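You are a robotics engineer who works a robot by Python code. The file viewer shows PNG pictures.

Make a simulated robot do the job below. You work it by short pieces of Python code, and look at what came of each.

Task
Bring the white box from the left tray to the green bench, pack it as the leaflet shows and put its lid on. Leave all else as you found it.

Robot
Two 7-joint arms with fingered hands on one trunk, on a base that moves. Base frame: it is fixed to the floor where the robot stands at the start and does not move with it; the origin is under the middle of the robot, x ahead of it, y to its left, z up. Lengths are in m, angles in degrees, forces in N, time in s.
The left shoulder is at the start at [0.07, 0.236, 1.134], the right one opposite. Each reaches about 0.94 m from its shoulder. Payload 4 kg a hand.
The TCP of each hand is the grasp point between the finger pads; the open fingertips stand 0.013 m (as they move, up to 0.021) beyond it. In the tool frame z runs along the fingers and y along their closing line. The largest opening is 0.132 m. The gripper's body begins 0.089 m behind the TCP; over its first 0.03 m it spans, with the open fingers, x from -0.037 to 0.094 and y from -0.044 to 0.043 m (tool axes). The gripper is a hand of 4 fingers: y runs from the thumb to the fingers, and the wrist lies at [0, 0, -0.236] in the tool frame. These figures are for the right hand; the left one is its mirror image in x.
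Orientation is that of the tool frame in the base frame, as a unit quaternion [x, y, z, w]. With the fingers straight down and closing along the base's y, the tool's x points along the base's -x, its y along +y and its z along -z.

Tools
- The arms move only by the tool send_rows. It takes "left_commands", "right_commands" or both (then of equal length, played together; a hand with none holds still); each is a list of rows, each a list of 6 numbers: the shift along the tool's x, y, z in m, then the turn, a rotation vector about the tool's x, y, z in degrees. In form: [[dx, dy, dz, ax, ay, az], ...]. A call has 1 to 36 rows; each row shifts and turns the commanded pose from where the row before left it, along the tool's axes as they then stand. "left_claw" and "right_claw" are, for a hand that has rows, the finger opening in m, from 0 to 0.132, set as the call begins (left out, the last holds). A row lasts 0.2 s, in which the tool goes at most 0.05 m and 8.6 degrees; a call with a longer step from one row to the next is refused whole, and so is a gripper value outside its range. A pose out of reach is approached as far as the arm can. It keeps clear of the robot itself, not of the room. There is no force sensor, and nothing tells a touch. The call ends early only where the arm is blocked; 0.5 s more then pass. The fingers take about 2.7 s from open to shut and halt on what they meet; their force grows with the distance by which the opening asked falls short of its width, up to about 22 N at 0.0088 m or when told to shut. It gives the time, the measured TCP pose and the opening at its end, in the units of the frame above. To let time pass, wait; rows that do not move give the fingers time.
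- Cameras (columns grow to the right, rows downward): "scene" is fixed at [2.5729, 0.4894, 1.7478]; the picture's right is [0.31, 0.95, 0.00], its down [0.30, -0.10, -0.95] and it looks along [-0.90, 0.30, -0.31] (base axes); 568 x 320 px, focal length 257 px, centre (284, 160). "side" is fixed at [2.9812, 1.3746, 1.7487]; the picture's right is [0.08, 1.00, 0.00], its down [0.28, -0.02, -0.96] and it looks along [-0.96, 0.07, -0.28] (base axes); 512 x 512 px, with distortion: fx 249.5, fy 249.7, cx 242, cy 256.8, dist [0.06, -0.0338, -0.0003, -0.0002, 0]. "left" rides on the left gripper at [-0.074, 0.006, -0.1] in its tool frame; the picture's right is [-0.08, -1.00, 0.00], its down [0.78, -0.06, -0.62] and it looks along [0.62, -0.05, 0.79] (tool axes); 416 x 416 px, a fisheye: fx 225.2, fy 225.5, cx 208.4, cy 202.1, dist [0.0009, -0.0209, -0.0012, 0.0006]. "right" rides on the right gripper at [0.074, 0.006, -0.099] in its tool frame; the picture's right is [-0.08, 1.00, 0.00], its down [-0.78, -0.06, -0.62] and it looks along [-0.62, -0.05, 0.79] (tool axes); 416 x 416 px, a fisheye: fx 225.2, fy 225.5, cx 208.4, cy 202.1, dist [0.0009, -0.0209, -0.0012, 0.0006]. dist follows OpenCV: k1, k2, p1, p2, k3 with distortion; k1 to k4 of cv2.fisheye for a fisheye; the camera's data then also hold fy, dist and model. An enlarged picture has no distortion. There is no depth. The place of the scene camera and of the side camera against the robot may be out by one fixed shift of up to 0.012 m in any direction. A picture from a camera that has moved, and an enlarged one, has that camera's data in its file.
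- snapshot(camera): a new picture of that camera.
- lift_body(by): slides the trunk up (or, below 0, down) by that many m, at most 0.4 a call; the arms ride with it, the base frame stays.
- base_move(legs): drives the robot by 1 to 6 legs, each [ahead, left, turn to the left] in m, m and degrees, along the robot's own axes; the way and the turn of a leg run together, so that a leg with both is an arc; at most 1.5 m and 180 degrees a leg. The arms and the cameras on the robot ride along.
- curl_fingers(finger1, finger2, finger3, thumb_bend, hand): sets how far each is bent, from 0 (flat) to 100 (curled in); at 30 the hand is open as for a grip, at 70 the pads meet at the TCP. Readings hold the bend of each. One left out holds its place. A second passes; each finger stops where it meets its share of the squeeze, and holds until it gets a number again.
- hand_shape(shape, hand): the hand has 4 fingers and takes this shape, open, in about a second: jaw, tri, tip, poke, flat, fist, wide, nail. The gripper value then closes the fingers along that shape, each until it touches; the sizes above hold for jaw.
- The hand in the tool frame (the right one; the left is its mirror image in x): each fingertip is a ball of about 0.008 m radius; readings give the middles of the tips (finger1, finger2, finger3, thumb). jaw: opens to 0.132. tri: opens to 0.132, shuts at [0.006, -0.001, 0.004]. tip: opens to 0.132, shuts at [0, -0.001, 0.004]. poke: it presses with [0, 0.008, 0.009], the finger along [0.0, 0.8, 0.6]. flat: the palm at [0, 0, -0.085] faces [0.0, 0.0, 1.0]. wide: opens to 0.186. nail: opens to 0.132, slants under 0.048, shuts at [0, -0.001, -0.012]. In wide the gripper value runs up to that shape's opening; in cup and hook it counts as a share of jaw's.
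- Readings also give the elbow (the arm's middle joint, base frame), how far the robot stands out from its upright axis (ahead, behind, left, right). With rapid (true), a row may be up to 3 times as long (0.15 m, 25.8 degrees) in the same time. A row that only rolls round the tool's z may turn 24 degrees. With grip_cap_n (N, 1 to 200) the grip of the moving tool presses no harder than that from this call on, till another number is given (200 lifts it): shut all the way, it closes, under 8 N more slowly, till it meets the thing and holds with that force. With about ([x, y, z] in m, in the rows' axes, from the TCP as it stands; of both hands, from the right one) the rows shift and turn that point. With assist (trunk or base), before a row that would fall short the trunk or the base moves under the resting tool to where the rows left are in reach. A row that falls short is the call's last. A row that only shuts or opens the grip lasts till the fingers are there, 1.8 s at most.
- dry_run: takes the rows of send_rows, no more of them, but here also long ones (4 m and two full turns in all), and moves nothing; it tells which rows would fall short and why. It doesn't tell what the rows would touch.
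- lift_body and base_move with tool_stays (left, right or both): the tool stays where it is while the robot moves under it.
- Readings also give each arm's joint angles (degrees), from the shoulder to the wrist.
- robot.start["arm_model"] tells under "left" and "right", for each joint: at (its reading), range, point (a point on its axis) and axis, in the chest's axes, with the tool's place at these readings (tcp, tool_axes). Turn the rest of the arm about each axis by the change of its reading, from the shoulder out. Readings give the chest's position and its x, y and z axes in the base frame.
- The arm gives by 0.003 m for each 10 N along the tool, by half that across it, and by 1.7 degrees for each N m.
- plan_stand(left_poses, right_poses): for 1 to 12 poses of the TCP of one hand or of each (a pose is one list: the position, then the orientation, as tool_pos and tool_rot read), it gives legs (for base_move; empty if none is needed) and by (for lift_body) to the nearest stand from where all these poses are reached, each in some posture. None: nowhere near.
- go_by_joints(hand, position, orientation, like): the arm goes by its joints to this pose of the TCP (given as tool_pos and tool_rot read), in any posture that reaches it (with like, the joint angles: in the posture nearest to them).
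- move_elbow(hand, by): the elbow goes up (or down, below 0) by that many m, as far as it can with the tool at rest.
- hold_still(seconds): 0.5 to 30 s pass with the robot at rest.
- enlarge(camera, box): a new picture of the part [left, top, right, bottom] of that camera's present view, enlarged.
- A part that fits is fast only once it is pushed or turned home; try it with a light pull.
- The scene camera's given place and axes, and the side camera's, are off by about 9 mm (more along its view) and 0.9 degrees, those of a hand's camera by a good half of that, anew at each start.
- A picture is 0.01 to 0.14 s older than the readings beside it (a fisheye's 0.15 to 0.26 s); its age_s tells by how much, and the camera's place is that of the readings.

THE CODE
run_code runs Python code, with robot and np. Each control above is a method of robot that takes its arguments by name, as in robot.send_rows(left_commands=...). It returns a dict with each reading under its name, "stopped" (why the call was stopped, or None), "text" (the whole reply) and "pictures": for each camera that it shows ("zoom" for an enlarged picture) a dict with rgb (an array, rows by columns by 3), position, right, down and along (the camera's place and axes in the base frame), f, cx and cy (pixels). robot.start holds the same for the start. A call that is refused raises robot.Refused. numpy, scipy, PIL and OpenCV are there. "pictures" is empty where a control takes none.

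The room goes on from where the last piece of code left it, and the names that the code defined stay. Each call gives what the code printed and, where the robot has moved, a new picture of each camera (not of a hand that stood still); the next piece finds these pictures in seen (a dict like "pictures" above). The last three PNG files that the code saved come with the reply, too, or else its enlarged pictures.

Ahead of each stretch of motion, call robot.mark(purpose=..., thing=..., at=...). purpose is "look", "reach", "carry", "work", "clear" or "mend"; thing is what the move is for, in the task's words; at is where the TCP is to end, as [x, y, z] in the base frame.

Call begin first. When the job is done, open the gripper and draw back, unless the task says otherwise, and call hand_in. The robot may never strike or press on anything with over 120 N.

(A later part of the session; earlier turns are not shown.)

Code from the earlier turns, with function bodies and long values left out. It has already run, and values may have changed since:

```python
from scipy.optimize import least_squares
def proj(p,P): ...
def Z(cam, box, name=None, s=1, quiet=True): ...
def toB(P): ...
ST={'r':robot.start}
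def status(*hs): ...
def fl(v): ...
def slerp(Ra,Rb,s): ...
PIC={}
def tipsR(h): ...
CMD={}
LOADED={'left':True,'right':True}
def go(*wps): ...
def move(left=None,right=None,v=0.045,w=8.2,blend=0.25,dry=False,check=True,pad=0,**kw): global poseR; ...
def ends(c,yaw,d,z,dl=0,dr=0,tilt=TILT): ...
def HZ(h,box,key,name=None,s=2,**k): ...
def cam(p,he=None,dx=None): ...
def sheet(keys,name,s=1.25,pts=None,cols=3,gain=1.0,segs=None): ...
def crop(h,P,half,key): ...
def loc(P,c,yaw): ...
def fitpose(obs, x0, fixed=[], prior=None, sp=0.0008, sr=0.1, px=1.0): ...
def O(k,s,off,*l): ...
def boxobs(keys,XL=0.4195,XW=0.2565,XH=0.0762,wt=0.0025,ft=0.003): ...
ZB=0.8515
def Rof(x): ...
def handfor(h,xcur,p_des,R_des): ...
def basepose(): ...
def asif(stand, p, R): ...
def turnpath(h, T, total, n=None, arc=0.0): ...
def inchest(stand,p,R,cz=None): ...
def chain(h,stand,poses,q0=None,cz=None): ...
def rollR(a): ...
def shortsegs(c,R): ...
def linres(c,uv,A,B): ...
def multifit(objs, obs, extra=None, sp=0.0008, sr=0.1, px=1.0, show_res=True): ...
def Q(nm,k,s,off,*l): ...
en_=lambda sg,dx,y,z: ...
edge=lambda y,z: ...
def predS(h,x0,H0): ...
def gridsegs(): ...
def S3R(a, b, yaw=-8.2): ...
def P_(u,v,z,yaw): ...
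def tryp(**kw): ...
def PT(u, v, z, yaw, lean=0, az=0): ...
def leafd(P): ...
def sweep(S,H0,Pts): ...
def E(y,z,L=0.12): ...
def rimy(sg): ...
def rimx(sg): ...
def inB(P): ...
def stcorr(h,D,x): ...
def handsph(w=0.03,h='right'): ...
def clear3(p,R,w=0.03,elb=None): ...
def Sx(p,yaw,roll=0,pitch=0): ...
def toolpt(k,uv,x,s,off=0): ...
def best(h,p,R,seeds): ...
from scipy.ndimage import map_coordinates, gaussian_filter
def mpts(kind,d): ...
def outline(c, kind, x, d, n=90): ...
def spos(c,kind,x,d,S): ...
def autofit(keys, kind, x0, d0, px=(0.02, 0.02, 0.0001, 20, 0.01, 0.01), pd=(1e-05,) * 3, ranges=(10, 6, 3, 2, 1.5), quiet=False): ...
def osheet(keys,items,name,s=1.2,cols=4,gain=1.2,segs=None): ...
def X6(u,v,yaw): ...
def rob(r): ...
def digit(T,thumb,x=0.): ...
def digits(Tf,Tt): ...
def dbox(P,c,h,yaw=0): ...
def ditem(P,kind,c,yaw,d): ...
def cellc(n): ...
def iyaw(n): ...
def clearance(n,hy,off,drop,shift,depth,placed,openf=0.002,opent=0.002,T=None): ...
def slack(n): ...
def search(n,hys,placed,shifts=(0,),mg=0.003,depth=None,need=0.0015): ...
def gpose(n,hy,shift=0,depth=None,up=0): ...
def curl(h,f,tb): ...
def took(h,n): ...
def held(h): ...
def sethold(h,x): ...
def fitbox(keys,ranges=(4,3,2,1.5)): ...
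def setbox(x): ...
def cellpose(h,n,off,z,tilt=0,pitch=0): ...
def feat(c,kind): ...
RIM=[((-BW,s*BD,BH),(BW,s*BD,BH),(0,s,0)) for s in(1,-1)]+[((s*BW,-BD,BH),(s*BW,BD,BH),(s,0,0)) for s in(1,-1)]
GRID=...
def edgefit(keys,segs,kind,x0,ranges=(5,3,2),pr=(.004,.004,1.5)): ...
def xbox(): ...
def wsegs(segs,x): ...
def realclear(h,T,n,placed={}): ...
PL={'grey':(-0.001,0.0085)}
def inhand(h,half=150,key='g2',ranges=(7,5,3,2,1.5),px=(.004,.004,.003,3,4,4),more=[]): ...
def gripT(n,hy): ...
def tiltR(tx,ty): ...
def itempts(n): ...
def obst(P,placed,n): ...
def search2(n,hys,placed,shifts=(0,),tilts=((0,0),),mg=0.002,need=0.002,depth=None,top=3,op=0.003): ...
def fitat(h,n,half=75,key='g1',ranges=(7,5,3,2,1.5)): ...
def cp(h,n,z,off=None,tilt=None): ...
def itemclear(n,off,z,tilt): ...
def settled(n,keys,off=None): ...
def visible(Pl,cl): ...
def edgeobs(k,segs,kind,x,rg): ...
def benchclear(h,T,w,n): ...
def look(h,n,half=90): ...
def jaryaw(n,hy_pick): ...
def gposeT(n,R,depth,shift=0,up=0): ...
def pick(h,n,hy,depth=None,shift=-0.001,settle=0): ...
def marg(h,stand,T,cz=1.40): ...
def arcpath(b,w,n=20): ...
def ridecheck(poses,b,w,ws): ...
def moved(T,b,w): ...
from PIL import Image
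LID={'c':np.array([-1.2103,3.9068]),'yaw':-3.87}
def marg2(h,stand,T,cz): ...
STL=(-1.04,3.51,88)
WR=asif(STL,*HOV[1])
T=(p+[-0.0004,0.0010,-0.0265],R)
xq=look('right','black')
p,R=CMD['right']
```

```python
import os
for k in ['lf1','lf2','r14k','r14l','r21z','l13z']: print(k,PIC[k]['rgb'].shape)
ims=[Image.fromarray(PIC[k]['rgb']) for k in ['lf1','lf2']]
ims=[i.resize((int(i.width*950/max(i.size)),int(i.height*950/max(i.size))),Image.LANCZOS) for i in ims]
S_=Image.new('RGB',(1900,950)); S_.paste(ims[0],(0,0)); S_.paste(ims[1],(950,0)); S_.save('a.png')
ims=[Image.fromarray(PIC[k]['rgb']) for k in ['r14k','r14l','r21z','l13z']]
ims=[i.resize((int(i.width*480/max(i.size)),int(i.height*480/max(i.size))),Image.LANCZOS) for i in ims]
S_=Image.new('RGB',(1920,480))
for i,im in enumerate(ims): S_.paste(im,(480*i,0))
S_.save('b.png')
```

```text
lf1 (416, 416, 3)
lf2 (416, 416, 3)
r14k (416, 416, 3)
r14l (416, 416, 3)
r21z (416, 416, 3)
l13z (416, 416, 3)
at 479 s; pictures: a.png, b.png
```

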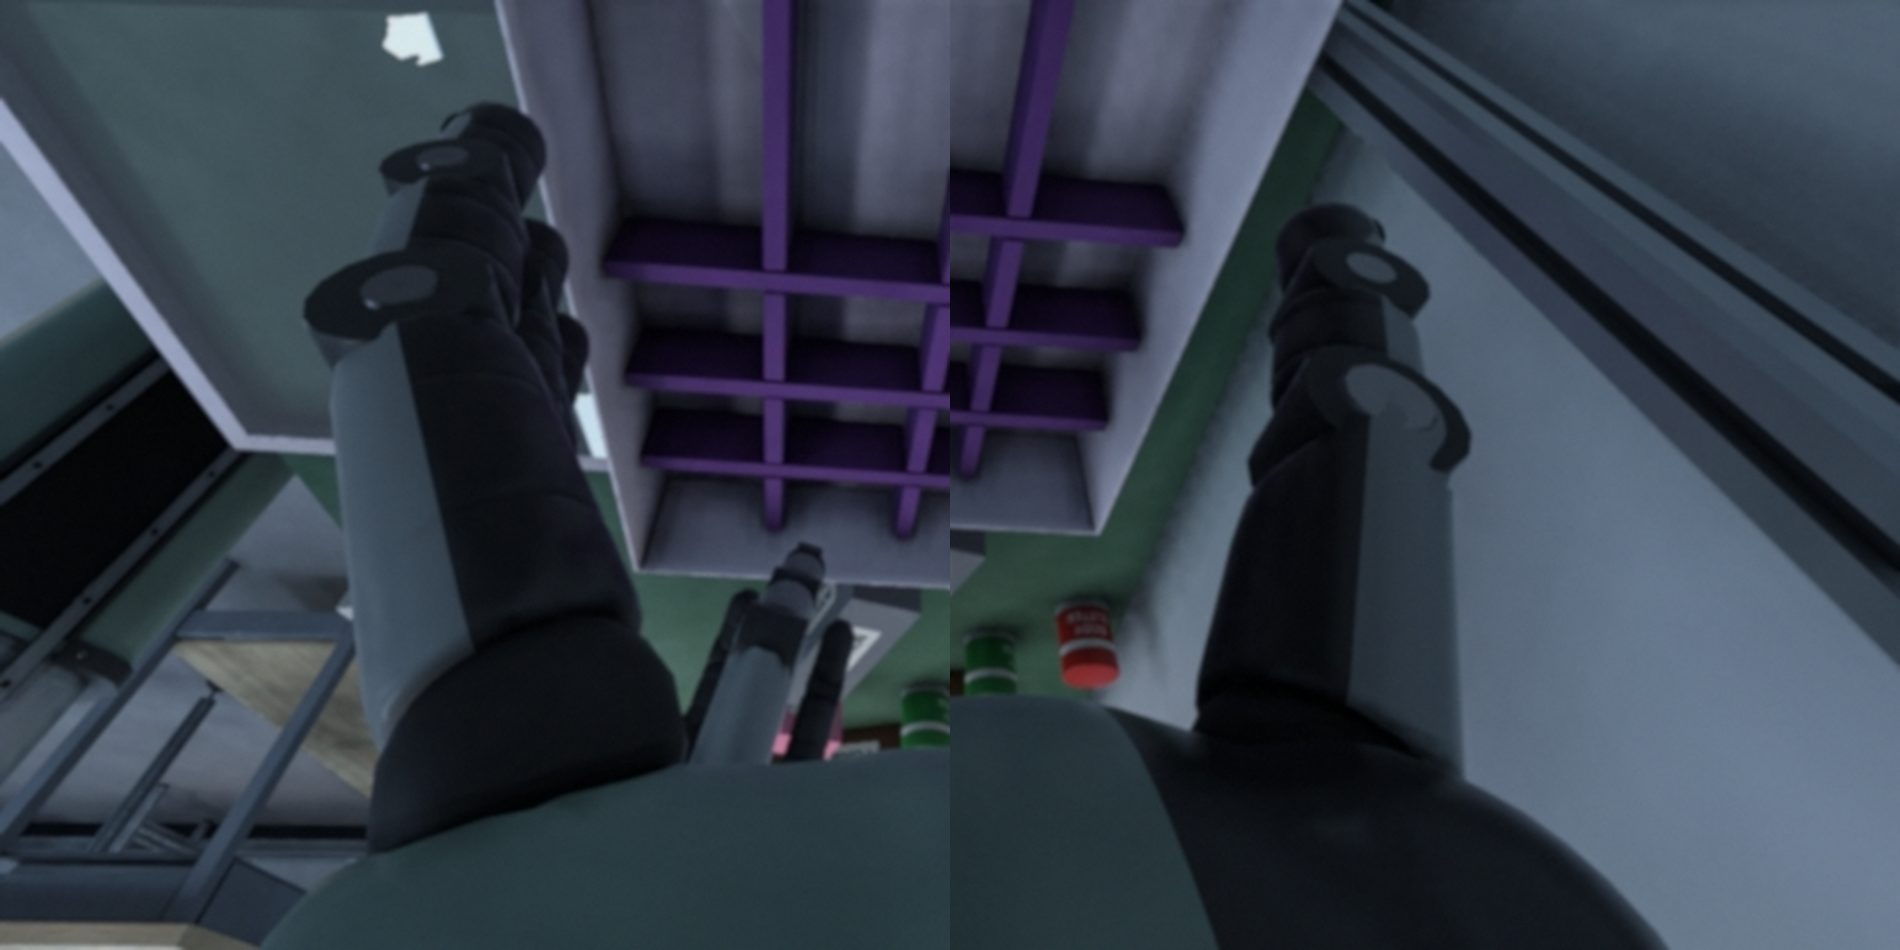

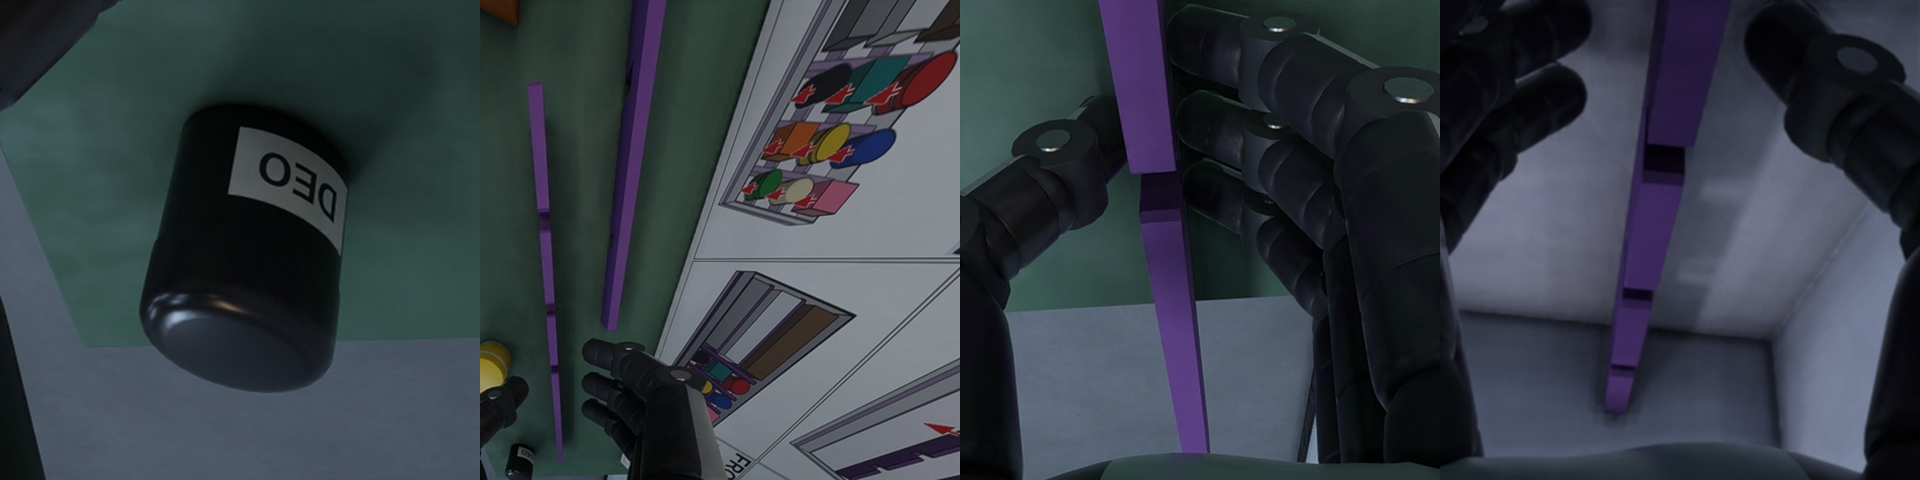

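```python
a=Z('scene',[468,112,532,160]); b=Z('side',[430,222,494,286])
ims=[Image.fromarray(a['rgb']),Image.fromarray(b['rgb'])]; print([i.size for i in ims])
ims=[i.resize((int(i.width*950/max(i.size)),int(i.height*950/max(i.size))),Image.LANCZOS) for i in ims]
S_=Image.new('RGB',(1900,950)); S_.paste(ims[0],(0,0)); S_.paste(ims[1],(950,0)); S_.save('a.png')
# which stored pictures see the leaflet
P=np.array([[-0.06,4.15,1.0]])
out=[]
for k,p in PIC.items():
    try:
        c=cam(k); d=P[0]-c['position']
        if d@c['along']<0.05: continue
        u,v=proj(c,P)[0]; H_,W_=p['rgb'].shape[:2]
        if 20<u<W_-20 and 20<v<H_-20: out.append((k,round(float(np.linalg.norm(d)),2),int(p['f'])))
    except Exception as ex: pass
print(out); print(len(os.listdir('pics')), sorted(os.listdir('pics'))[:20])
```

```text
[(568, 320), (512, 512)]
[('l5b', 1.34, 189), ('l7b', 1.09, 194), ('r14l', 0.28, 163), ('l22a', 0.42, 387), ('sc1', 4.32, 631), ('sd1', 3.86, 1002), ('sd3', 3.86, 2906), ('sc2', 4.32, 1825), ('b0', 0.87, 225), ('sd6', 3.86, 3501), ('a', 1.09, 225)]
1986 ['000_left.json', '000_left.png', '000_right.json', '000_right.png', '000_scene.json', '000_scene.png', '000_side.json', '000_side.png', '001_left.json', '001_left.png', '001_right.json', '001_right.png', '001_scene.json', '001_scene.png', '001_side.json', '001_side.png', '002_zoom.json', '002_zoom.png', '003_zoom.json', '003_zoom.png']
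at 479 s; pictures: a.png
```

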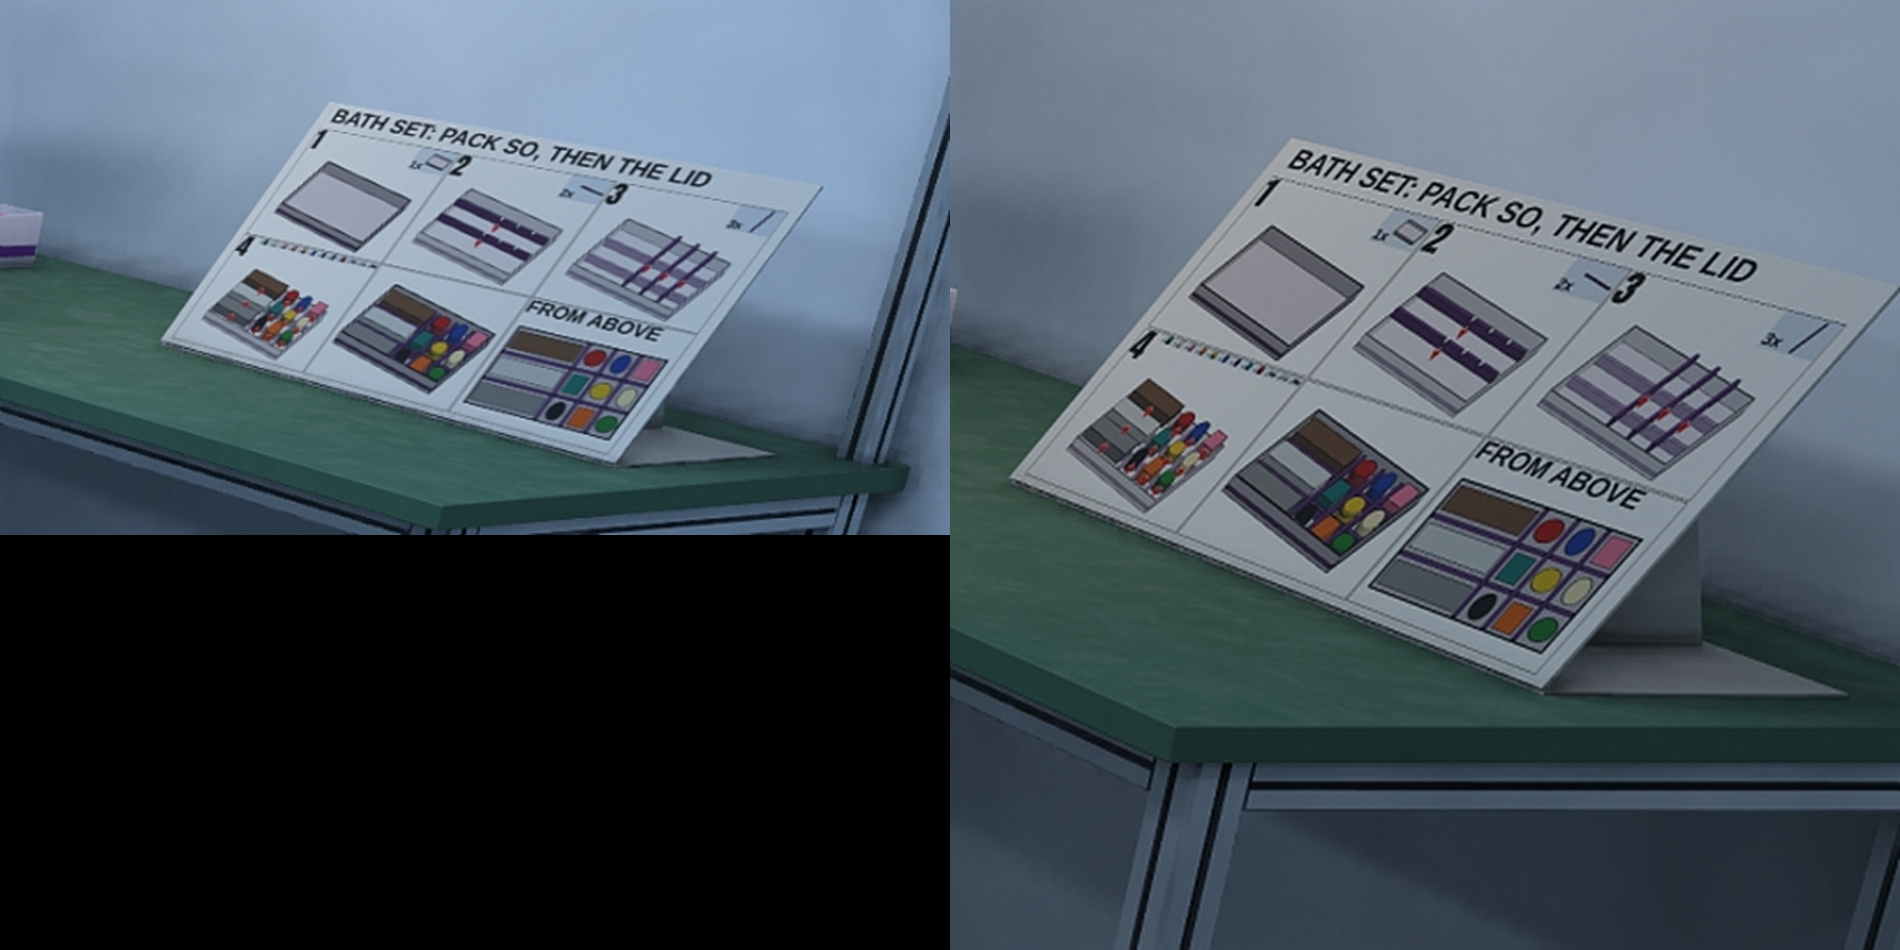

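```python
LL,LW,LH=0.4298/2,0.2656/2,0.0204
def rect(a,b,z): return [((-a,b,z),(a,b,z),(0,1,0)),((-a,-b,z),(a,-b,z),(0,-1,0)),((a,-b,z),(a,b,z),(1,0,0)),((-a,-b,z),(-a,b,z),(-1,0,0))]
def lidsegs(x): return wsegs(rect(LL,LW,LH)+rect(LL,LW,0),x)
xl=np.r_[LID['c'],ZB,LID['yaw'],0,0]
HZ('left',None,'l40'); HZ('right',None,'r40')
sheet(['l40','r40'],'a.png',2.3,segs=lidsegs(xl)+wsegs(RIM,xbox()))
```

```text
at 479 s; pictures: a.png
```

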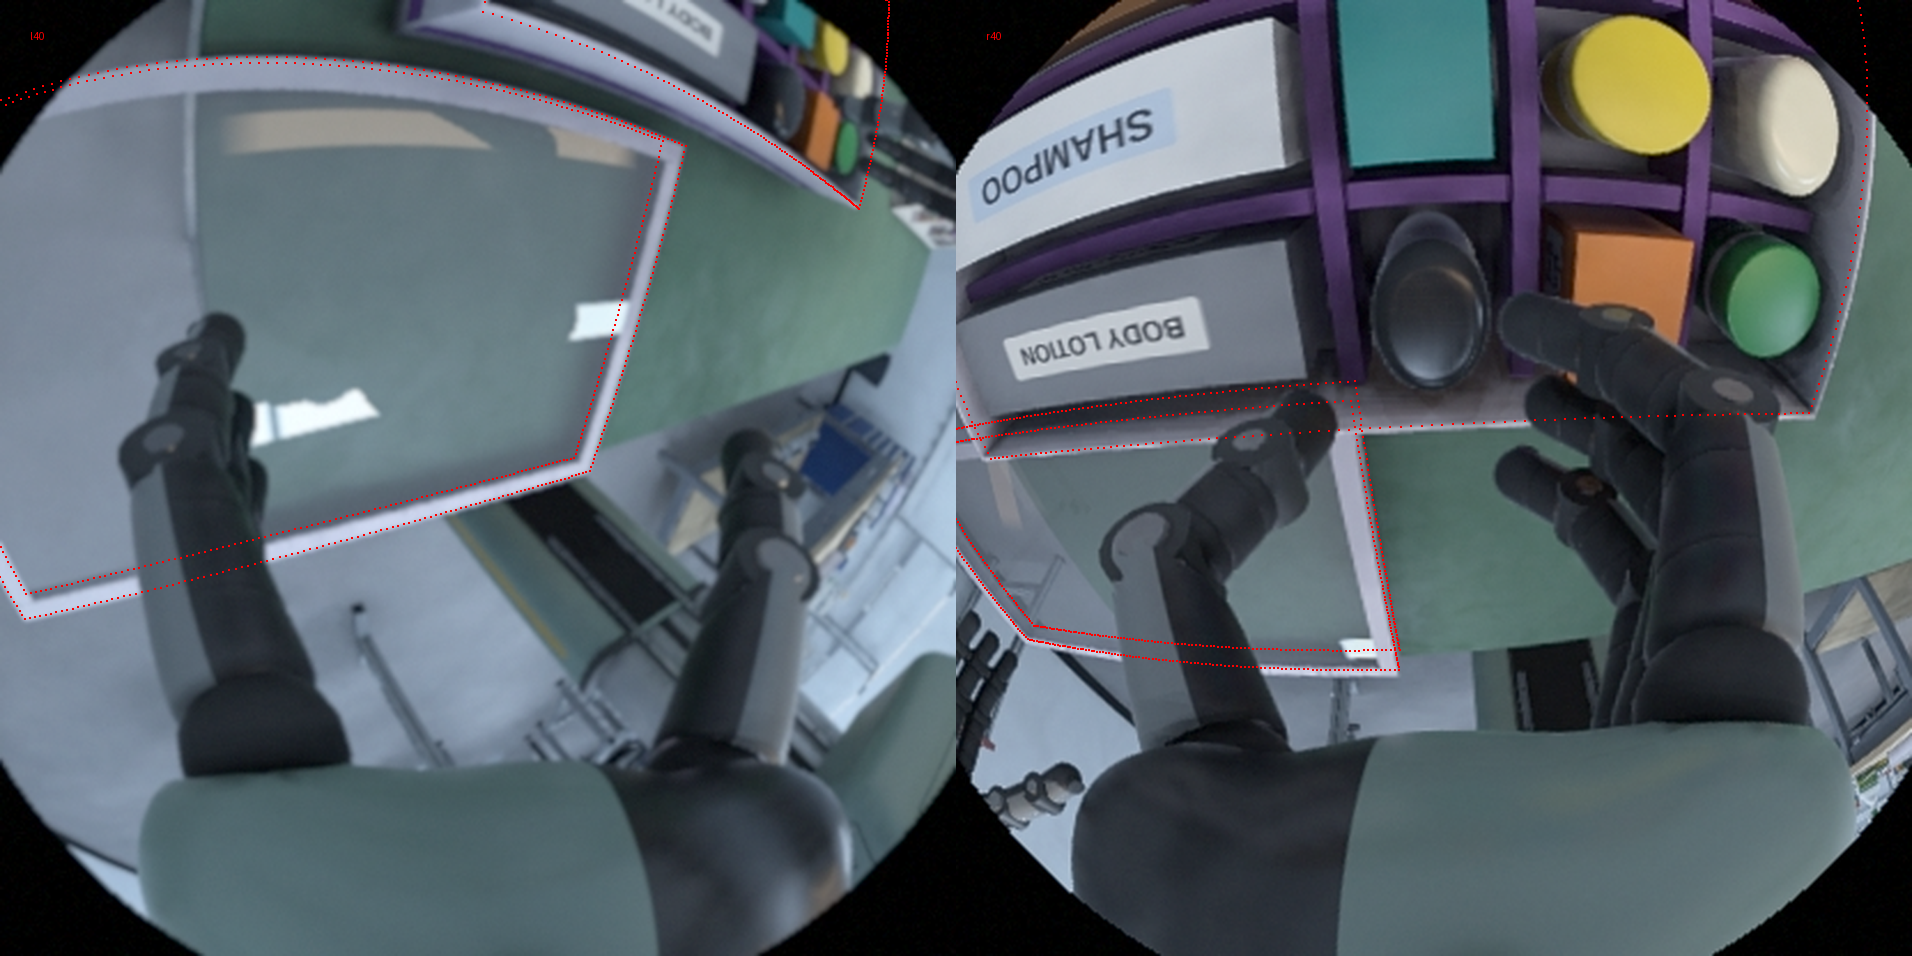

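```python
print(ridecheck({'left':CMD['left'],'right':WR},basepose(),STL,{'left':0.132,'right':0.132}))
G=ends(LID['c'],LID['yaw'],0.218,0.8605)
robot.mark(purpose='reach',thing='lid',at=fl(toB(G[1][0])))
p,R=CMD['right']
move(right=[(0.5*(p+WR[0])+[0,0,0.012],slerp(R,WR[1],0.4)),WR],right_claw=0.132)
go(STL)
print(status())
HZ('left',None,'l41'); HZ('right',None,'r41')
sheet(['l41','r41'],'a.png',2.3,segs=lidsegs(xl)+wsegs(RIM,xbox()))
```

```text
{'left leaf': 0.811, 'left wall': 0.35, 'right leaf': 0.421, 'right wall': 0.339, 'legs': 0.351}
right 6 rows, off [0.4 1.4 0.5] mm 0.4 deg w 0.13
legs [[-0.04865, 0.20527, -5.05]]
t 483.3 base(room) [-1.0398  3.511 ] 88.05 chest z 1.404
left [-1.3891  3.9163  1.0077] y [-0.8463  0.0598 -0.5294] z [ 0.5283 -0.0335 -0.8484] w 0.1321 bend [30.0, 30.0, 30.0, 28.0] 
    q [101.4, 83.4, -124.9, 107.7, -54.9, 23.9, -157.3] elb [-1.6144  3.6673  1.3981]
right [-1.0382  3.8941  1.0089] y [ 0.8463 -0.0563 -0.5296] z [-0.5285  0.0355 -0.8482] w 0.1315 bend [30.0, 30.0, 30.0, 28.0] 
    q [86.0, 37.9, -112.3, 124.3, -38.0, -12.0, -102.2] elb [-0.6026  3.8551  1.372 ]
None
at 483 s; pictures: scene, right, left, side, a.png
```

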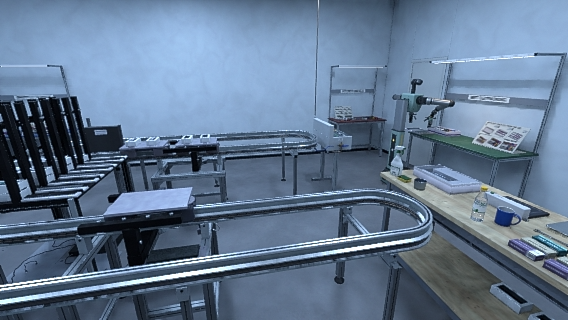

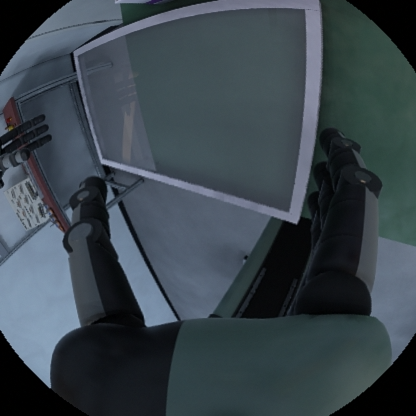

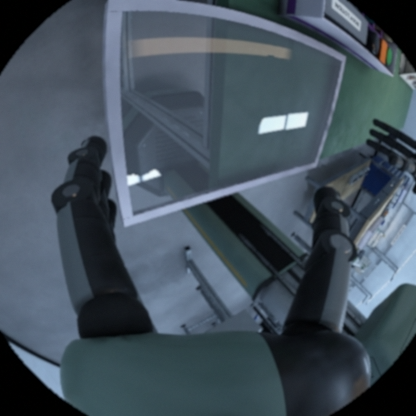

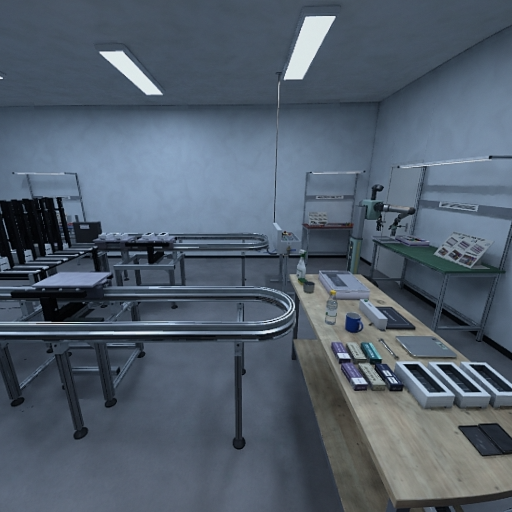

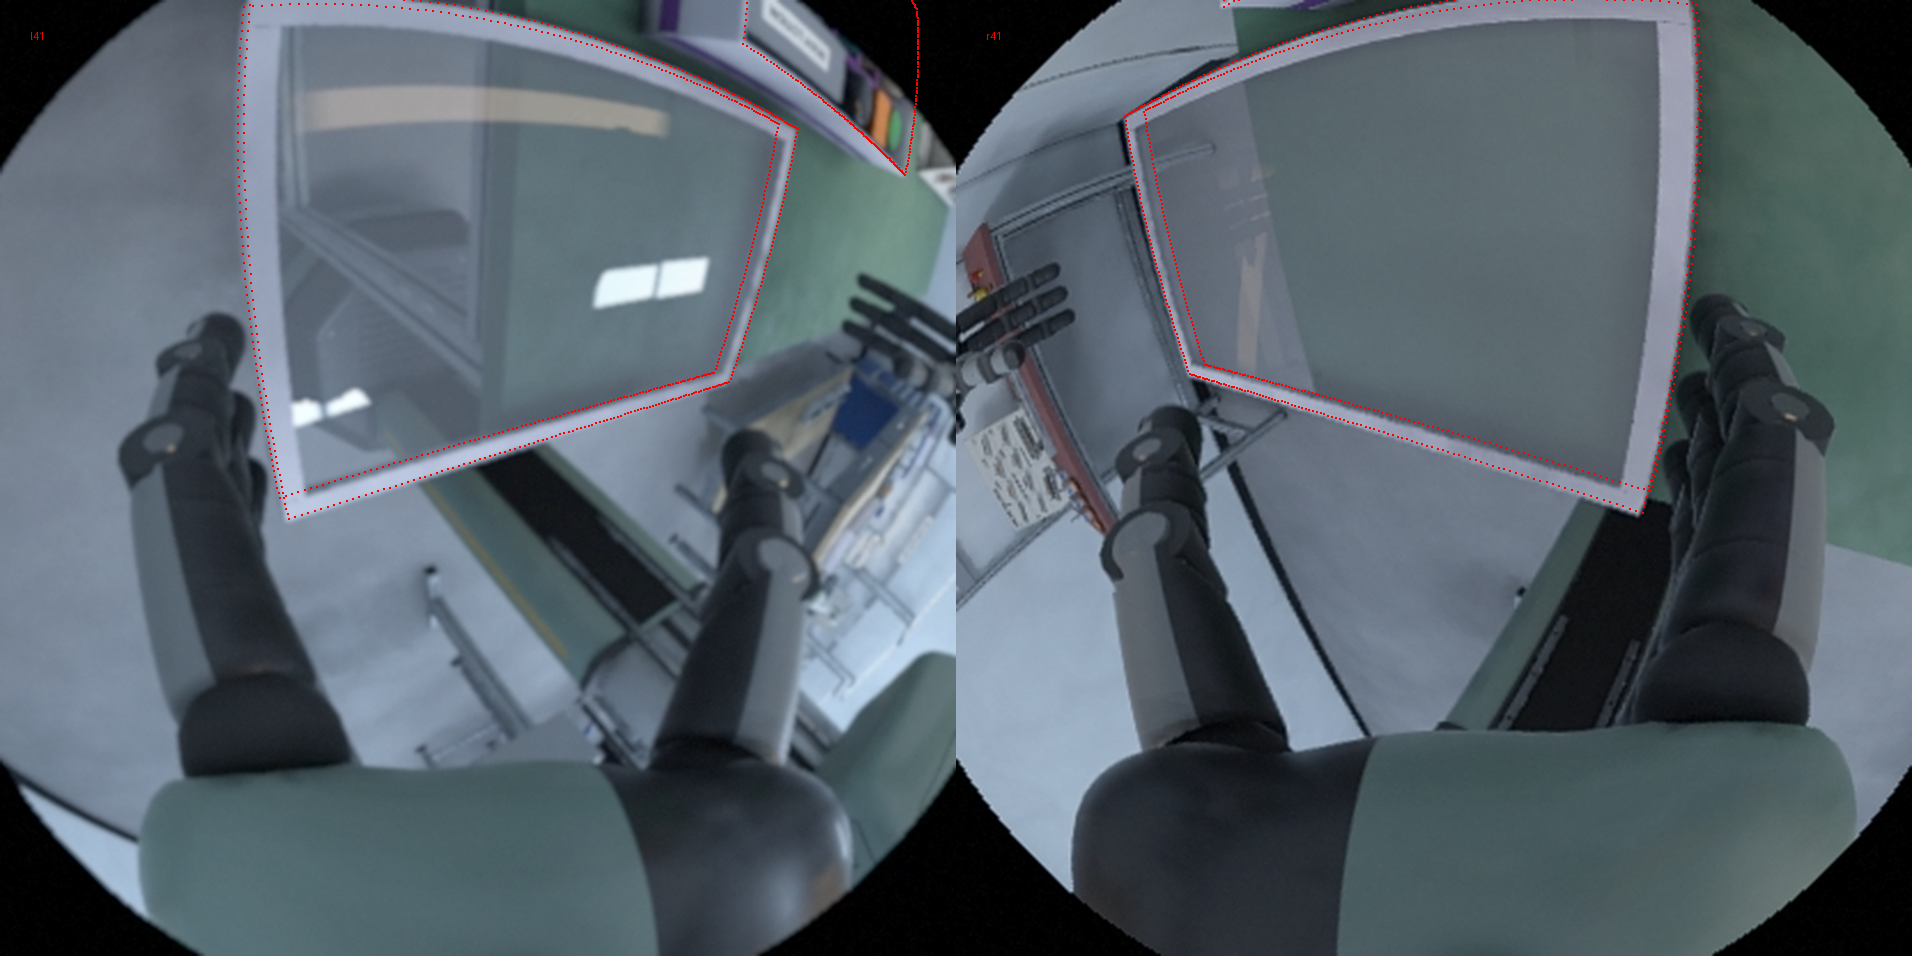

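```python
def gobs(k,segs,x,rg,pol=True,step=0.004,minc=6):
    c=cam(k); L=gaussian_filter(255*(c['rgb'].astype(float)/255)**0.75,(0.7,0.7,0)); R=Rof(x); O_=[]
    for si,(A,B,N) in enumerate(segs):
        A,B,N=map(np.array,(A,B,N)); P=np.linspace(A,B,max(int(np.linalg.norm(B-A)/step),2))[1:-1]; W=P@R.T+x[:3]; dv=W-c['position']; m=dv@c['along']>0.42*np.linalg.norm(dv,axis=1)
        if not m.any(): continue
        P,W=P[m],W[m]; uv=proj(c,W); t_=proj(c,W+R@(B-A)/np.linalg.norm(B-A)*0.001)-uv; nr=np.c_[t_[:,1],-t_[:,0]]/np.linalg.norm(t_,axis=1)[:,None]; kk=((proj(c,W+R@N*0.001)-uv)*nr).sum(1); nr*=np.sign(kk)[:,None]; kk=np.abs(kk)
        for p_,u_,n_,k_ in zip(P,uv,nr,kk):
            if k_<0.2: continue
            R_=max(rg*k_,2)+2.5; o=np.arange(-R_,R_+.01,0.25); G=u_+o[:,None]*n_
            if G.min()<1 or G[:,0].max()>L.shape[1]-2 or G[:,1].max()>L.shape[0]-2: continue
            V=np.stack([map_coordinates(L[...,i],[G[:,1]-.5,G[:,0]-.5],order=1) for i in range(3)],-1); lum=V@[0.45,0.1,0.45]
            g=(lum[:-8]-lum[8:]); g=g if pol else np.abs(g); b=g.argmax()
            if b<3 or b>len(g)-4 or g[b]<minc or (pol and (lum[max(b-4,0)]<75 or lum[min(b+14,len(lum)-1)]<42)): continue
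            O_.append((p_,u_+o[b+4]*n_,n_,k_,si))
    return c,[np.array(a) for a in zip(*O_)]
def gfit(keys,segs,x0,ranges=(4,2.5,1.5),pr=(.004,.004,1e-5,1.5,1e-3,1e-3),quiet=False,**kw):
    x0=np.array(x0,float); x=x0.copy(); pr=np.array(pr)
    for rg in ranges:
        M=[m for m in (gobs(k,segs(k,x) if callable(segs) else segs,x,rg,**kw) for k in keys) if len(m[1])]
        raw=lambda y:[((proj(c,P@Rof(y).T+y[:3])-T_)*nr).sum(1)/kk for c,(P,T_,nr,kk,si) in M]
        def res(z):
            y=x0+z*pr; return np.concatenate([rob(r_*np.minimum(m[1][3],1)/(0.3*rg)) for r_,m in zip(raw(y),M)]+[z*2])
        s=least_squares(res,(x-x0)/pr); x=x0+s.x*pr
    ST['go']=M; rr=raw(x)
    if not quiet: print('fit',x.round(4),'n',[len(r_) for r_ in rr],'med',round(float(np.median(np.abs(np.concatenate(rr)))),2),'by edge',[{int(i):round(float(np.median(r_[m[1][4]==i])),1) for i in np.unique(m[1][4])} for r_,m in zip(rr,M)])
    return x
LT=rect(LL,LW,LH); LB=rect(LL,LW,0)
def lidout(k,x):
    cl=(cam(k)['position']-x[:3])@Rof(x)
    return [t if (cl-np.array(t[0]))@np.array(t[2],float)<0 else b for t,b in zip(LT,LB)]
def shots(h,tag,pts,half=70):
    HZ(h,None,tag); ks=[tag]
    for i,P in enumerate(pts):
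        try: crop(h,P,half,tag+'_%d'%i); ks.append(tag+'_%d'%i)
        except Exception as ex: print(ex)
    return ks
W_=lambda x,*p:Rof(x)@np.array(p,float)+x[:3]
kl=shots('left','l41',[W_(xl,-LL,0.09,LH),W_(xl,-LL,-0.11,LH),W_(xl,LL,0,LH),W_(xl,0,LW,LH)],75)
kr=shots('right','r41',[W_(xl,LL,0.09,LH),W_(xl,LL,-0.11,LH),W_(xl,-LL,0,LH),W_(xl,0,LW,LH)],75)
xa=gfit(kl,lidout,xl); xb=gfit(kr,lidout,xl); xc=gfit(kl+kr,lidout,xl)
sheet(kl[1:]+kr[1:],'a.png',1.15,cols=4,segs=lidsegs(xc))
```

```text
fit [-1.2089  3.9055  0.8515 -4.071   0.0001 -0.    ] n [247, 61, 57, 131, 150] med 0.81 by edge [{0: -0.6, 1: -0.8, 2: 2.6, 3: -0.1}, {0: -0.2, 3: 0.1}, {1: -1.8, 3: 0.2}, {0: -0.2, 1: -2.2, 2: 2.2}, {0: -0.0, 1: -1.7, 2: 2.2}]
fit [-1.2118  3.9041  0.8515 -3.9609  0.     -0.    ] n [271, 37, 54, 87, 128] med 0.77 by edge [{0: -1.7, 1: -0.2, 2: 0.2, 3: -1.3}, {2: -0.2}, {1: -0.1, 2: -0.3}, {0: -1.8, 1: -1.0, 3: -1.2}, {0: -1.7, 1: -1.0, 3: -1.1}]
fit [-1.2117  3.9048  0.8515 -3.92    0.     -0.0001] n [251, 35, 27, 127, 144, 266, 40, 54, 88, 126] med 1.06 by edge [{0: -1.3, 1: -0.0, 2: -0.2, 3: 2.5}, {0: -1.5, 3: 2.4}, {1: -0.5, 3: -1.4}, {0: -0.9, 1: -1.4, 2: -1.2}, {0: -1.0, 1: -1.5, 2: -0.7}, {0: -0.8, 1: -1.0, 2: 0.3, 3: -1.1}, {0: -1.2, 2: -0.1}, {1: -1.0, 2: -0.1}, {0: -1.1, 1: -1.8, 3: -1.9}, {0: -0.9, 1: -1.8, 3: -1.1}]
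at 483 s; pictures: a.png
```

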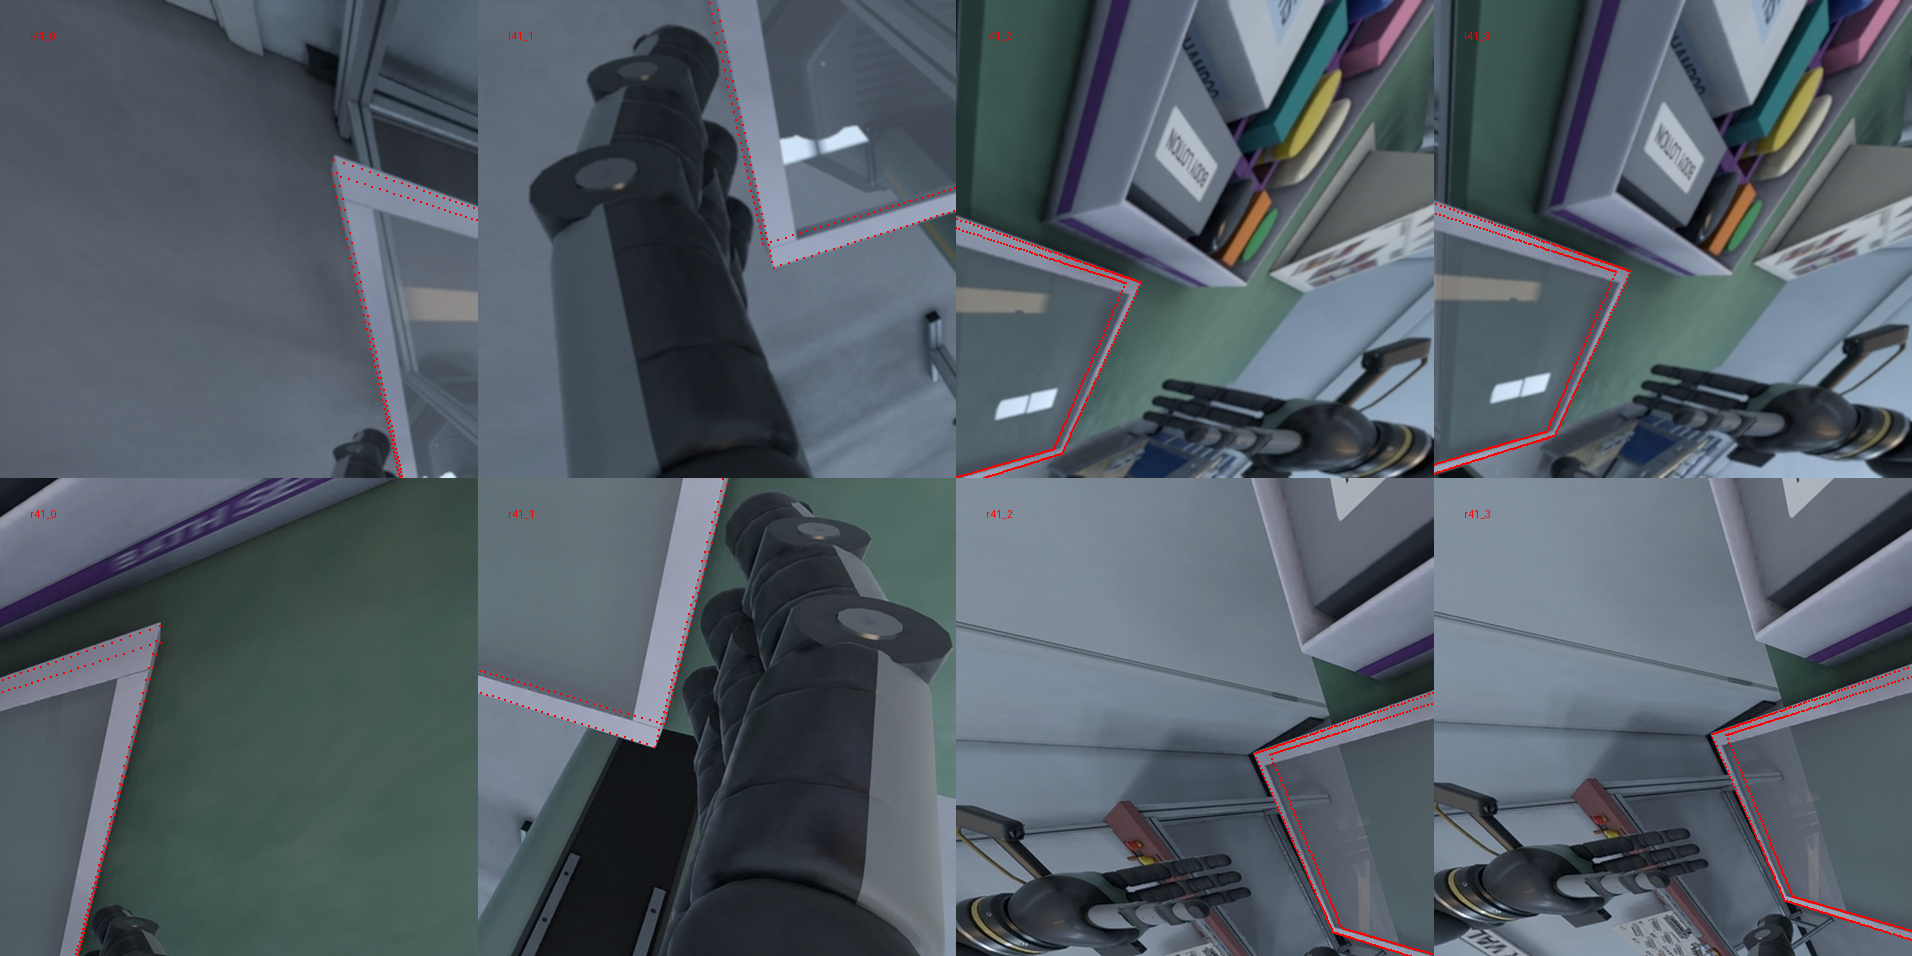

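```python
LID['c']=np.array([-1.2104,3.9048]); LID['yaw']=-3.96; xl=np.r_[LID['c'],ZB,LID['yaw'],0,0]
E=lambda d,z:ends(LID['c'],LID['yaw'],d,z)
a=E(0.232,0.89); b=E(0.2295,0.8625)
move(left=[a[0],b[0]],right=[a[1],b[1]],v=[0.035,0.014])
for h in ('left','right'): print(h,loc(tipsR(h),LID['c'],LID['yaw']).round(4).tolist())
kl=shots('left','l42',[W_(xl,-LL,0.06,LH),W_(xl,-LL,-0.02,LH),W_(xl,LL,0,LH)],75)
kr=shots('right','r42',[W_(xl,LL,0.06,LH),W_(xl,LL,-0.02,LH),W_(xl,-LL,0,LH)],75)
xa=gfit(kl,lidout,xl); xb=gfit(kr,lidout,xl)
sheet(kl+kr,'a.png',1.15,cols=4,segs=lidsegs(xl),pts=np.r_[tipsR('left'),tipsR('right')])
```

```text
left 6 rows, off [-0.4  1.4 -1.5] mm 0.19 deg w 0.1321
right 6 rows, off [ 0.9  1.2 -0.3] mm 0.12 deg w 0.1315
left [[-0.2293, 0.0245, 0.009], [-0.2302, 0.0021, 0.0096], [-0.2304, -0.0217, 0.0098], [-0.1028, 0.0017, 0.0896]]
right [[0.2301, 0.0241, 0.0105], [0.2305, 0.0011, 0.0113], [0.2299, -0.0216, 0.011], [0.1033, 0.0007, 0.0914]]
fit [-1.2083  3.9058  0.8515 -4.1123  0.     -0.    ] n [203, 40, 51, 104] med 0.23 by edge [{0: -0.6, 1: -0.8, 3: -0.1}, {0: -0.0, 3: 0.0}, {1: -1.5, 3: 0.1}, {0: 0.0, 1: -2.0, 2: 6.2}]
fit [-1.2107  3.9059  0.8515 -4.1219  0.     -0.    ] n [173, 19, 35, 78] med 0.42 by edge [{0: 0.2, 1: -1.6, 2: 0.0}, {2: 0.2}, {1: -1.5, 2: -0.2}, {0: -0.2, 1: -2.9, 3: -1.2}]
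at 486 s; pictures: scene, right, left, side, a.png
```

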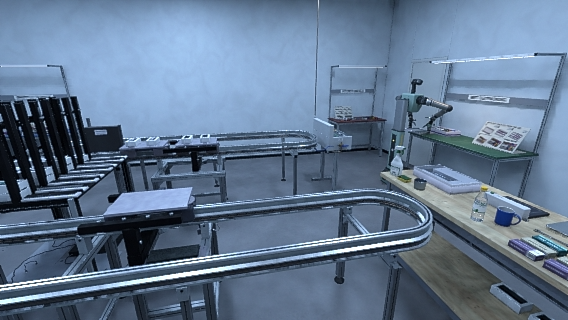

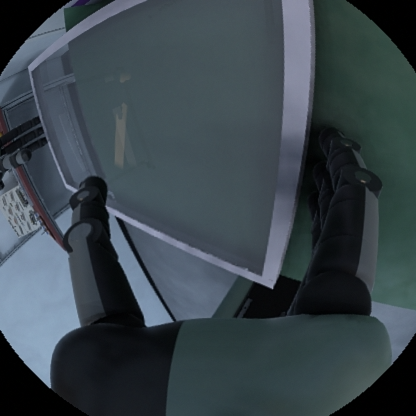

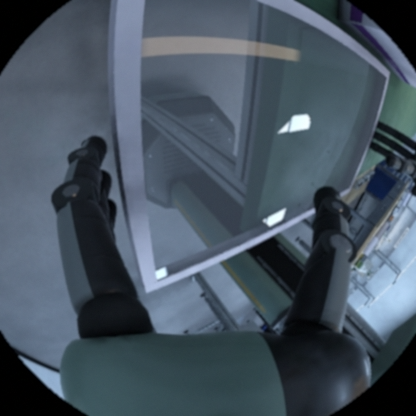

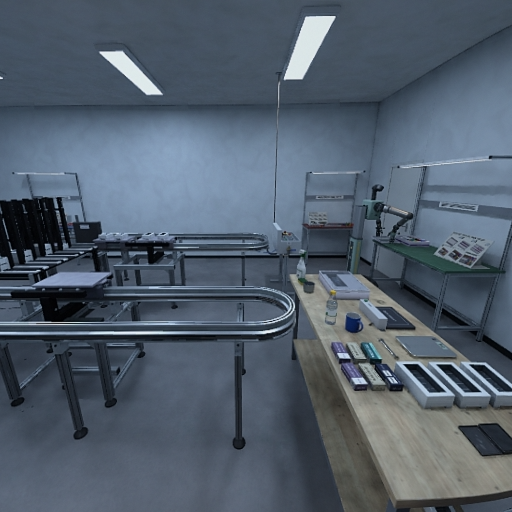

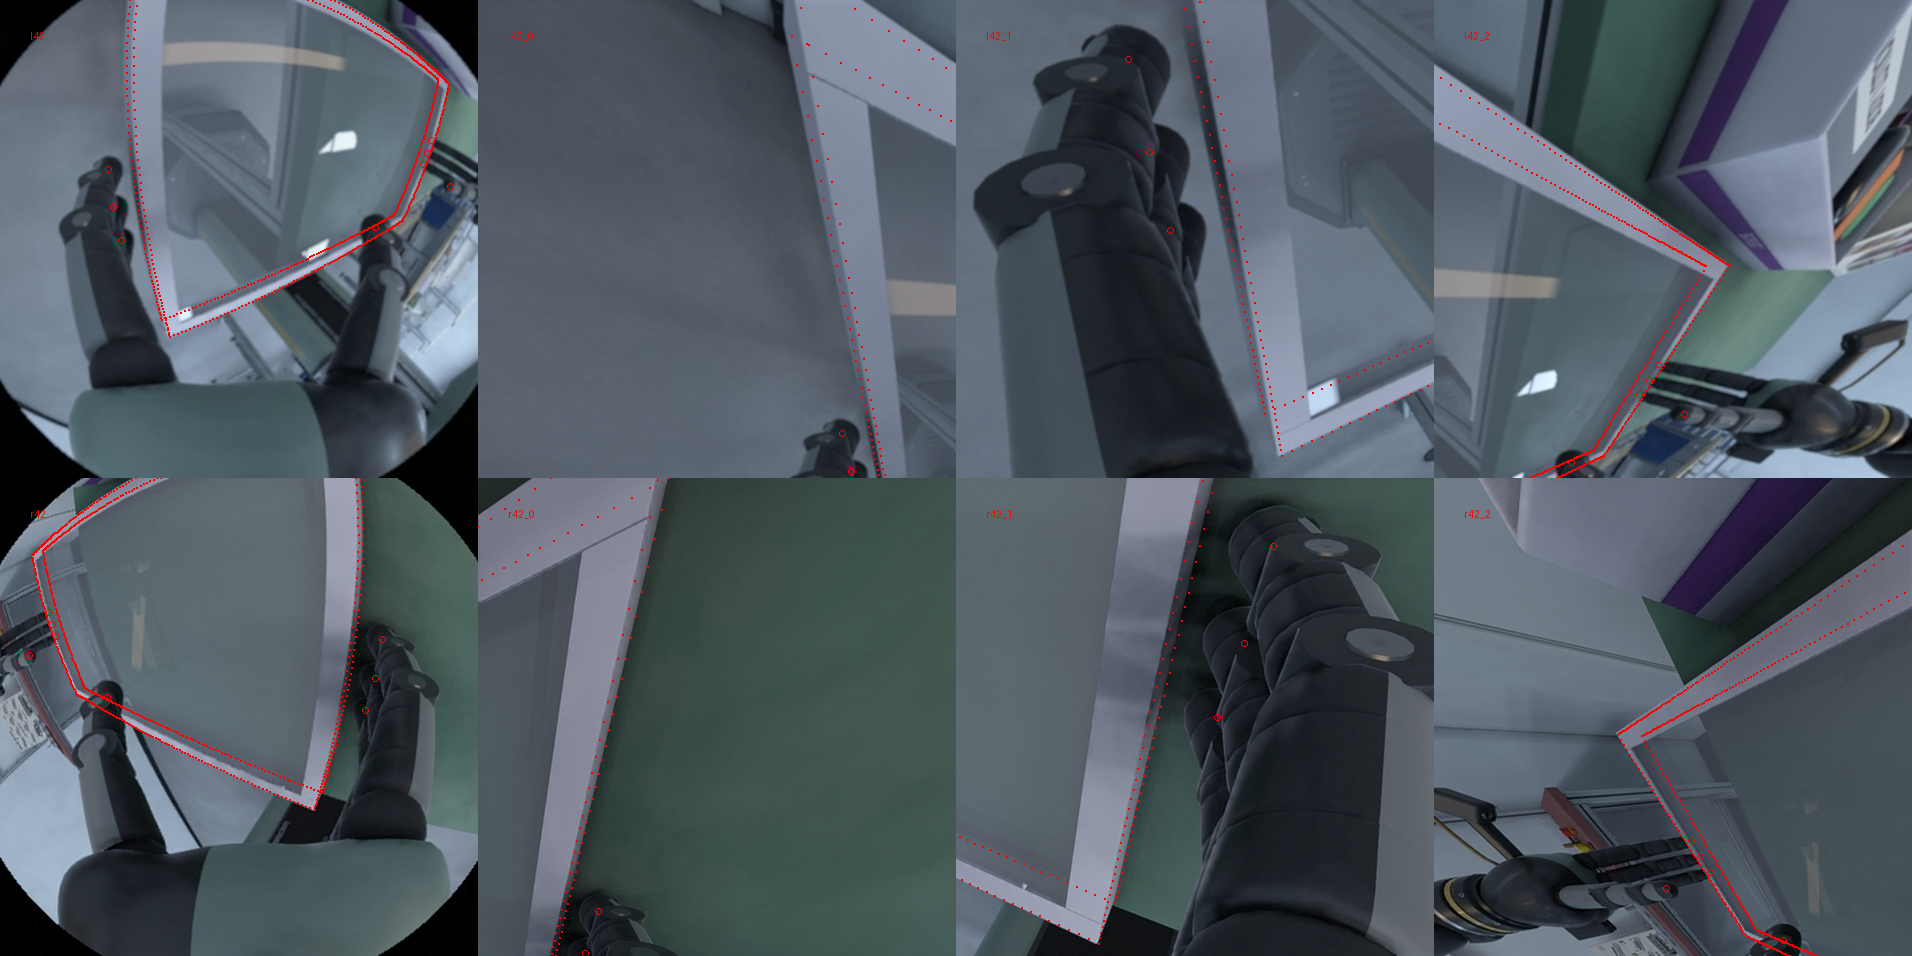

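```python
LID['c']=np.array([-1.2100,3.9052]); LID['yaw']=-4.0; xl=np.r_[LID['c'],ZB,LID['yaw'],0,0]
LOADED['left']=LOADED['right']=True
a=E(0.2235,0.8625); b=E(0.2180,0.8625)
move(left=[a[0],b[0]],right=[a[1],b[1]],v=[0.005,0.003],pad=1)
for h in ('left','right'): print(h,loc(tipsR(h),LID['c'],LID['yaw']).round(4).tolist(),ST['r'][h+'_bend'],ST['r'][h+'_fingertips'])
kl=shots('left','l43',[W_(xl,-LL,0.06,LH),W_(xl,-LL,-0.02,LH),W_(xl,LL,0,LH)],75)
kr=shots('right','r43',[W_(xl,LL,0.06,LH),W_(xl,LL,-0.02,LH),W_(xl,-LL,0,LH)],75)
xa=gfit(kl,LT,xl); xb=gfit(kr,LT,xl)
sheet(kl+kr,'a.png',1.15,cols=4,segs=lidsegs(xl),pts=np.r_[tipsR('left'),tipsR('right')])
```

```text
left 6 rows, off [-1.5 -1.4 -0.7] mm 0.32 deg w 0.1315
right 6 rows, off [2.5 2.  0.6] mm 0.56 deg w 0.1323
left [[-0.2205, 0.0216, 0.0111], [-0.2219, -0.0016, 0.0096], [-0.2209, -0.0245, 0.0115], [-0.0921, -0.001, 0.0903]] [29.0, 29.0, 29.0, 27.0] [[-0.0232, 0.0745, 0.0042], [0.0, 0.0765, 0.0047], [0.0229, 0.0747, 0.0035], [-0.0004, -0.0763, 0.0043]]
right [[0.222, 0.0252, 0.0109], [0.2221, 0.003, 0.0113], [0.2222, -0.0201, 0.011], [0.093, 0.0012, 0.0916]] [28.0, 29.0, 28.0, 27.0] [[0.0228, 0.0758, 0.0055], [0.0006, 0.0756, 0.0051], [-0.0225, 0.0757, 0.0053], [-0.0007, -0.0765, 0.004]]
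fit [-1.2098  3.905   0.8515 -4.038   0.     -0.    ] n [196, 27, 45, 95] med 0.52 by edge [{0: -0.6, 1: -1.5, 3: -0.1}, {0: -0.1, 3: -1.6}, {1: -2.2, 3: 0.1}, {0: 0.0, 1: -3.0, 2: 0.2}]
fit [-1.2087  3.9064  0.8515 -3.8741 -0.     -0.    ] n [169, 15, 31, 92] med 0.29 by edge [{0: 0.5, 1: -0.7, 2: 0.0}, {2: 0.0}, {1: -0.8, 2: -0.1}, {0: -0.2, 1: -1.0, 3: -0.0}]
at 487 s; pictures: scene, right, left, side, a.png
```

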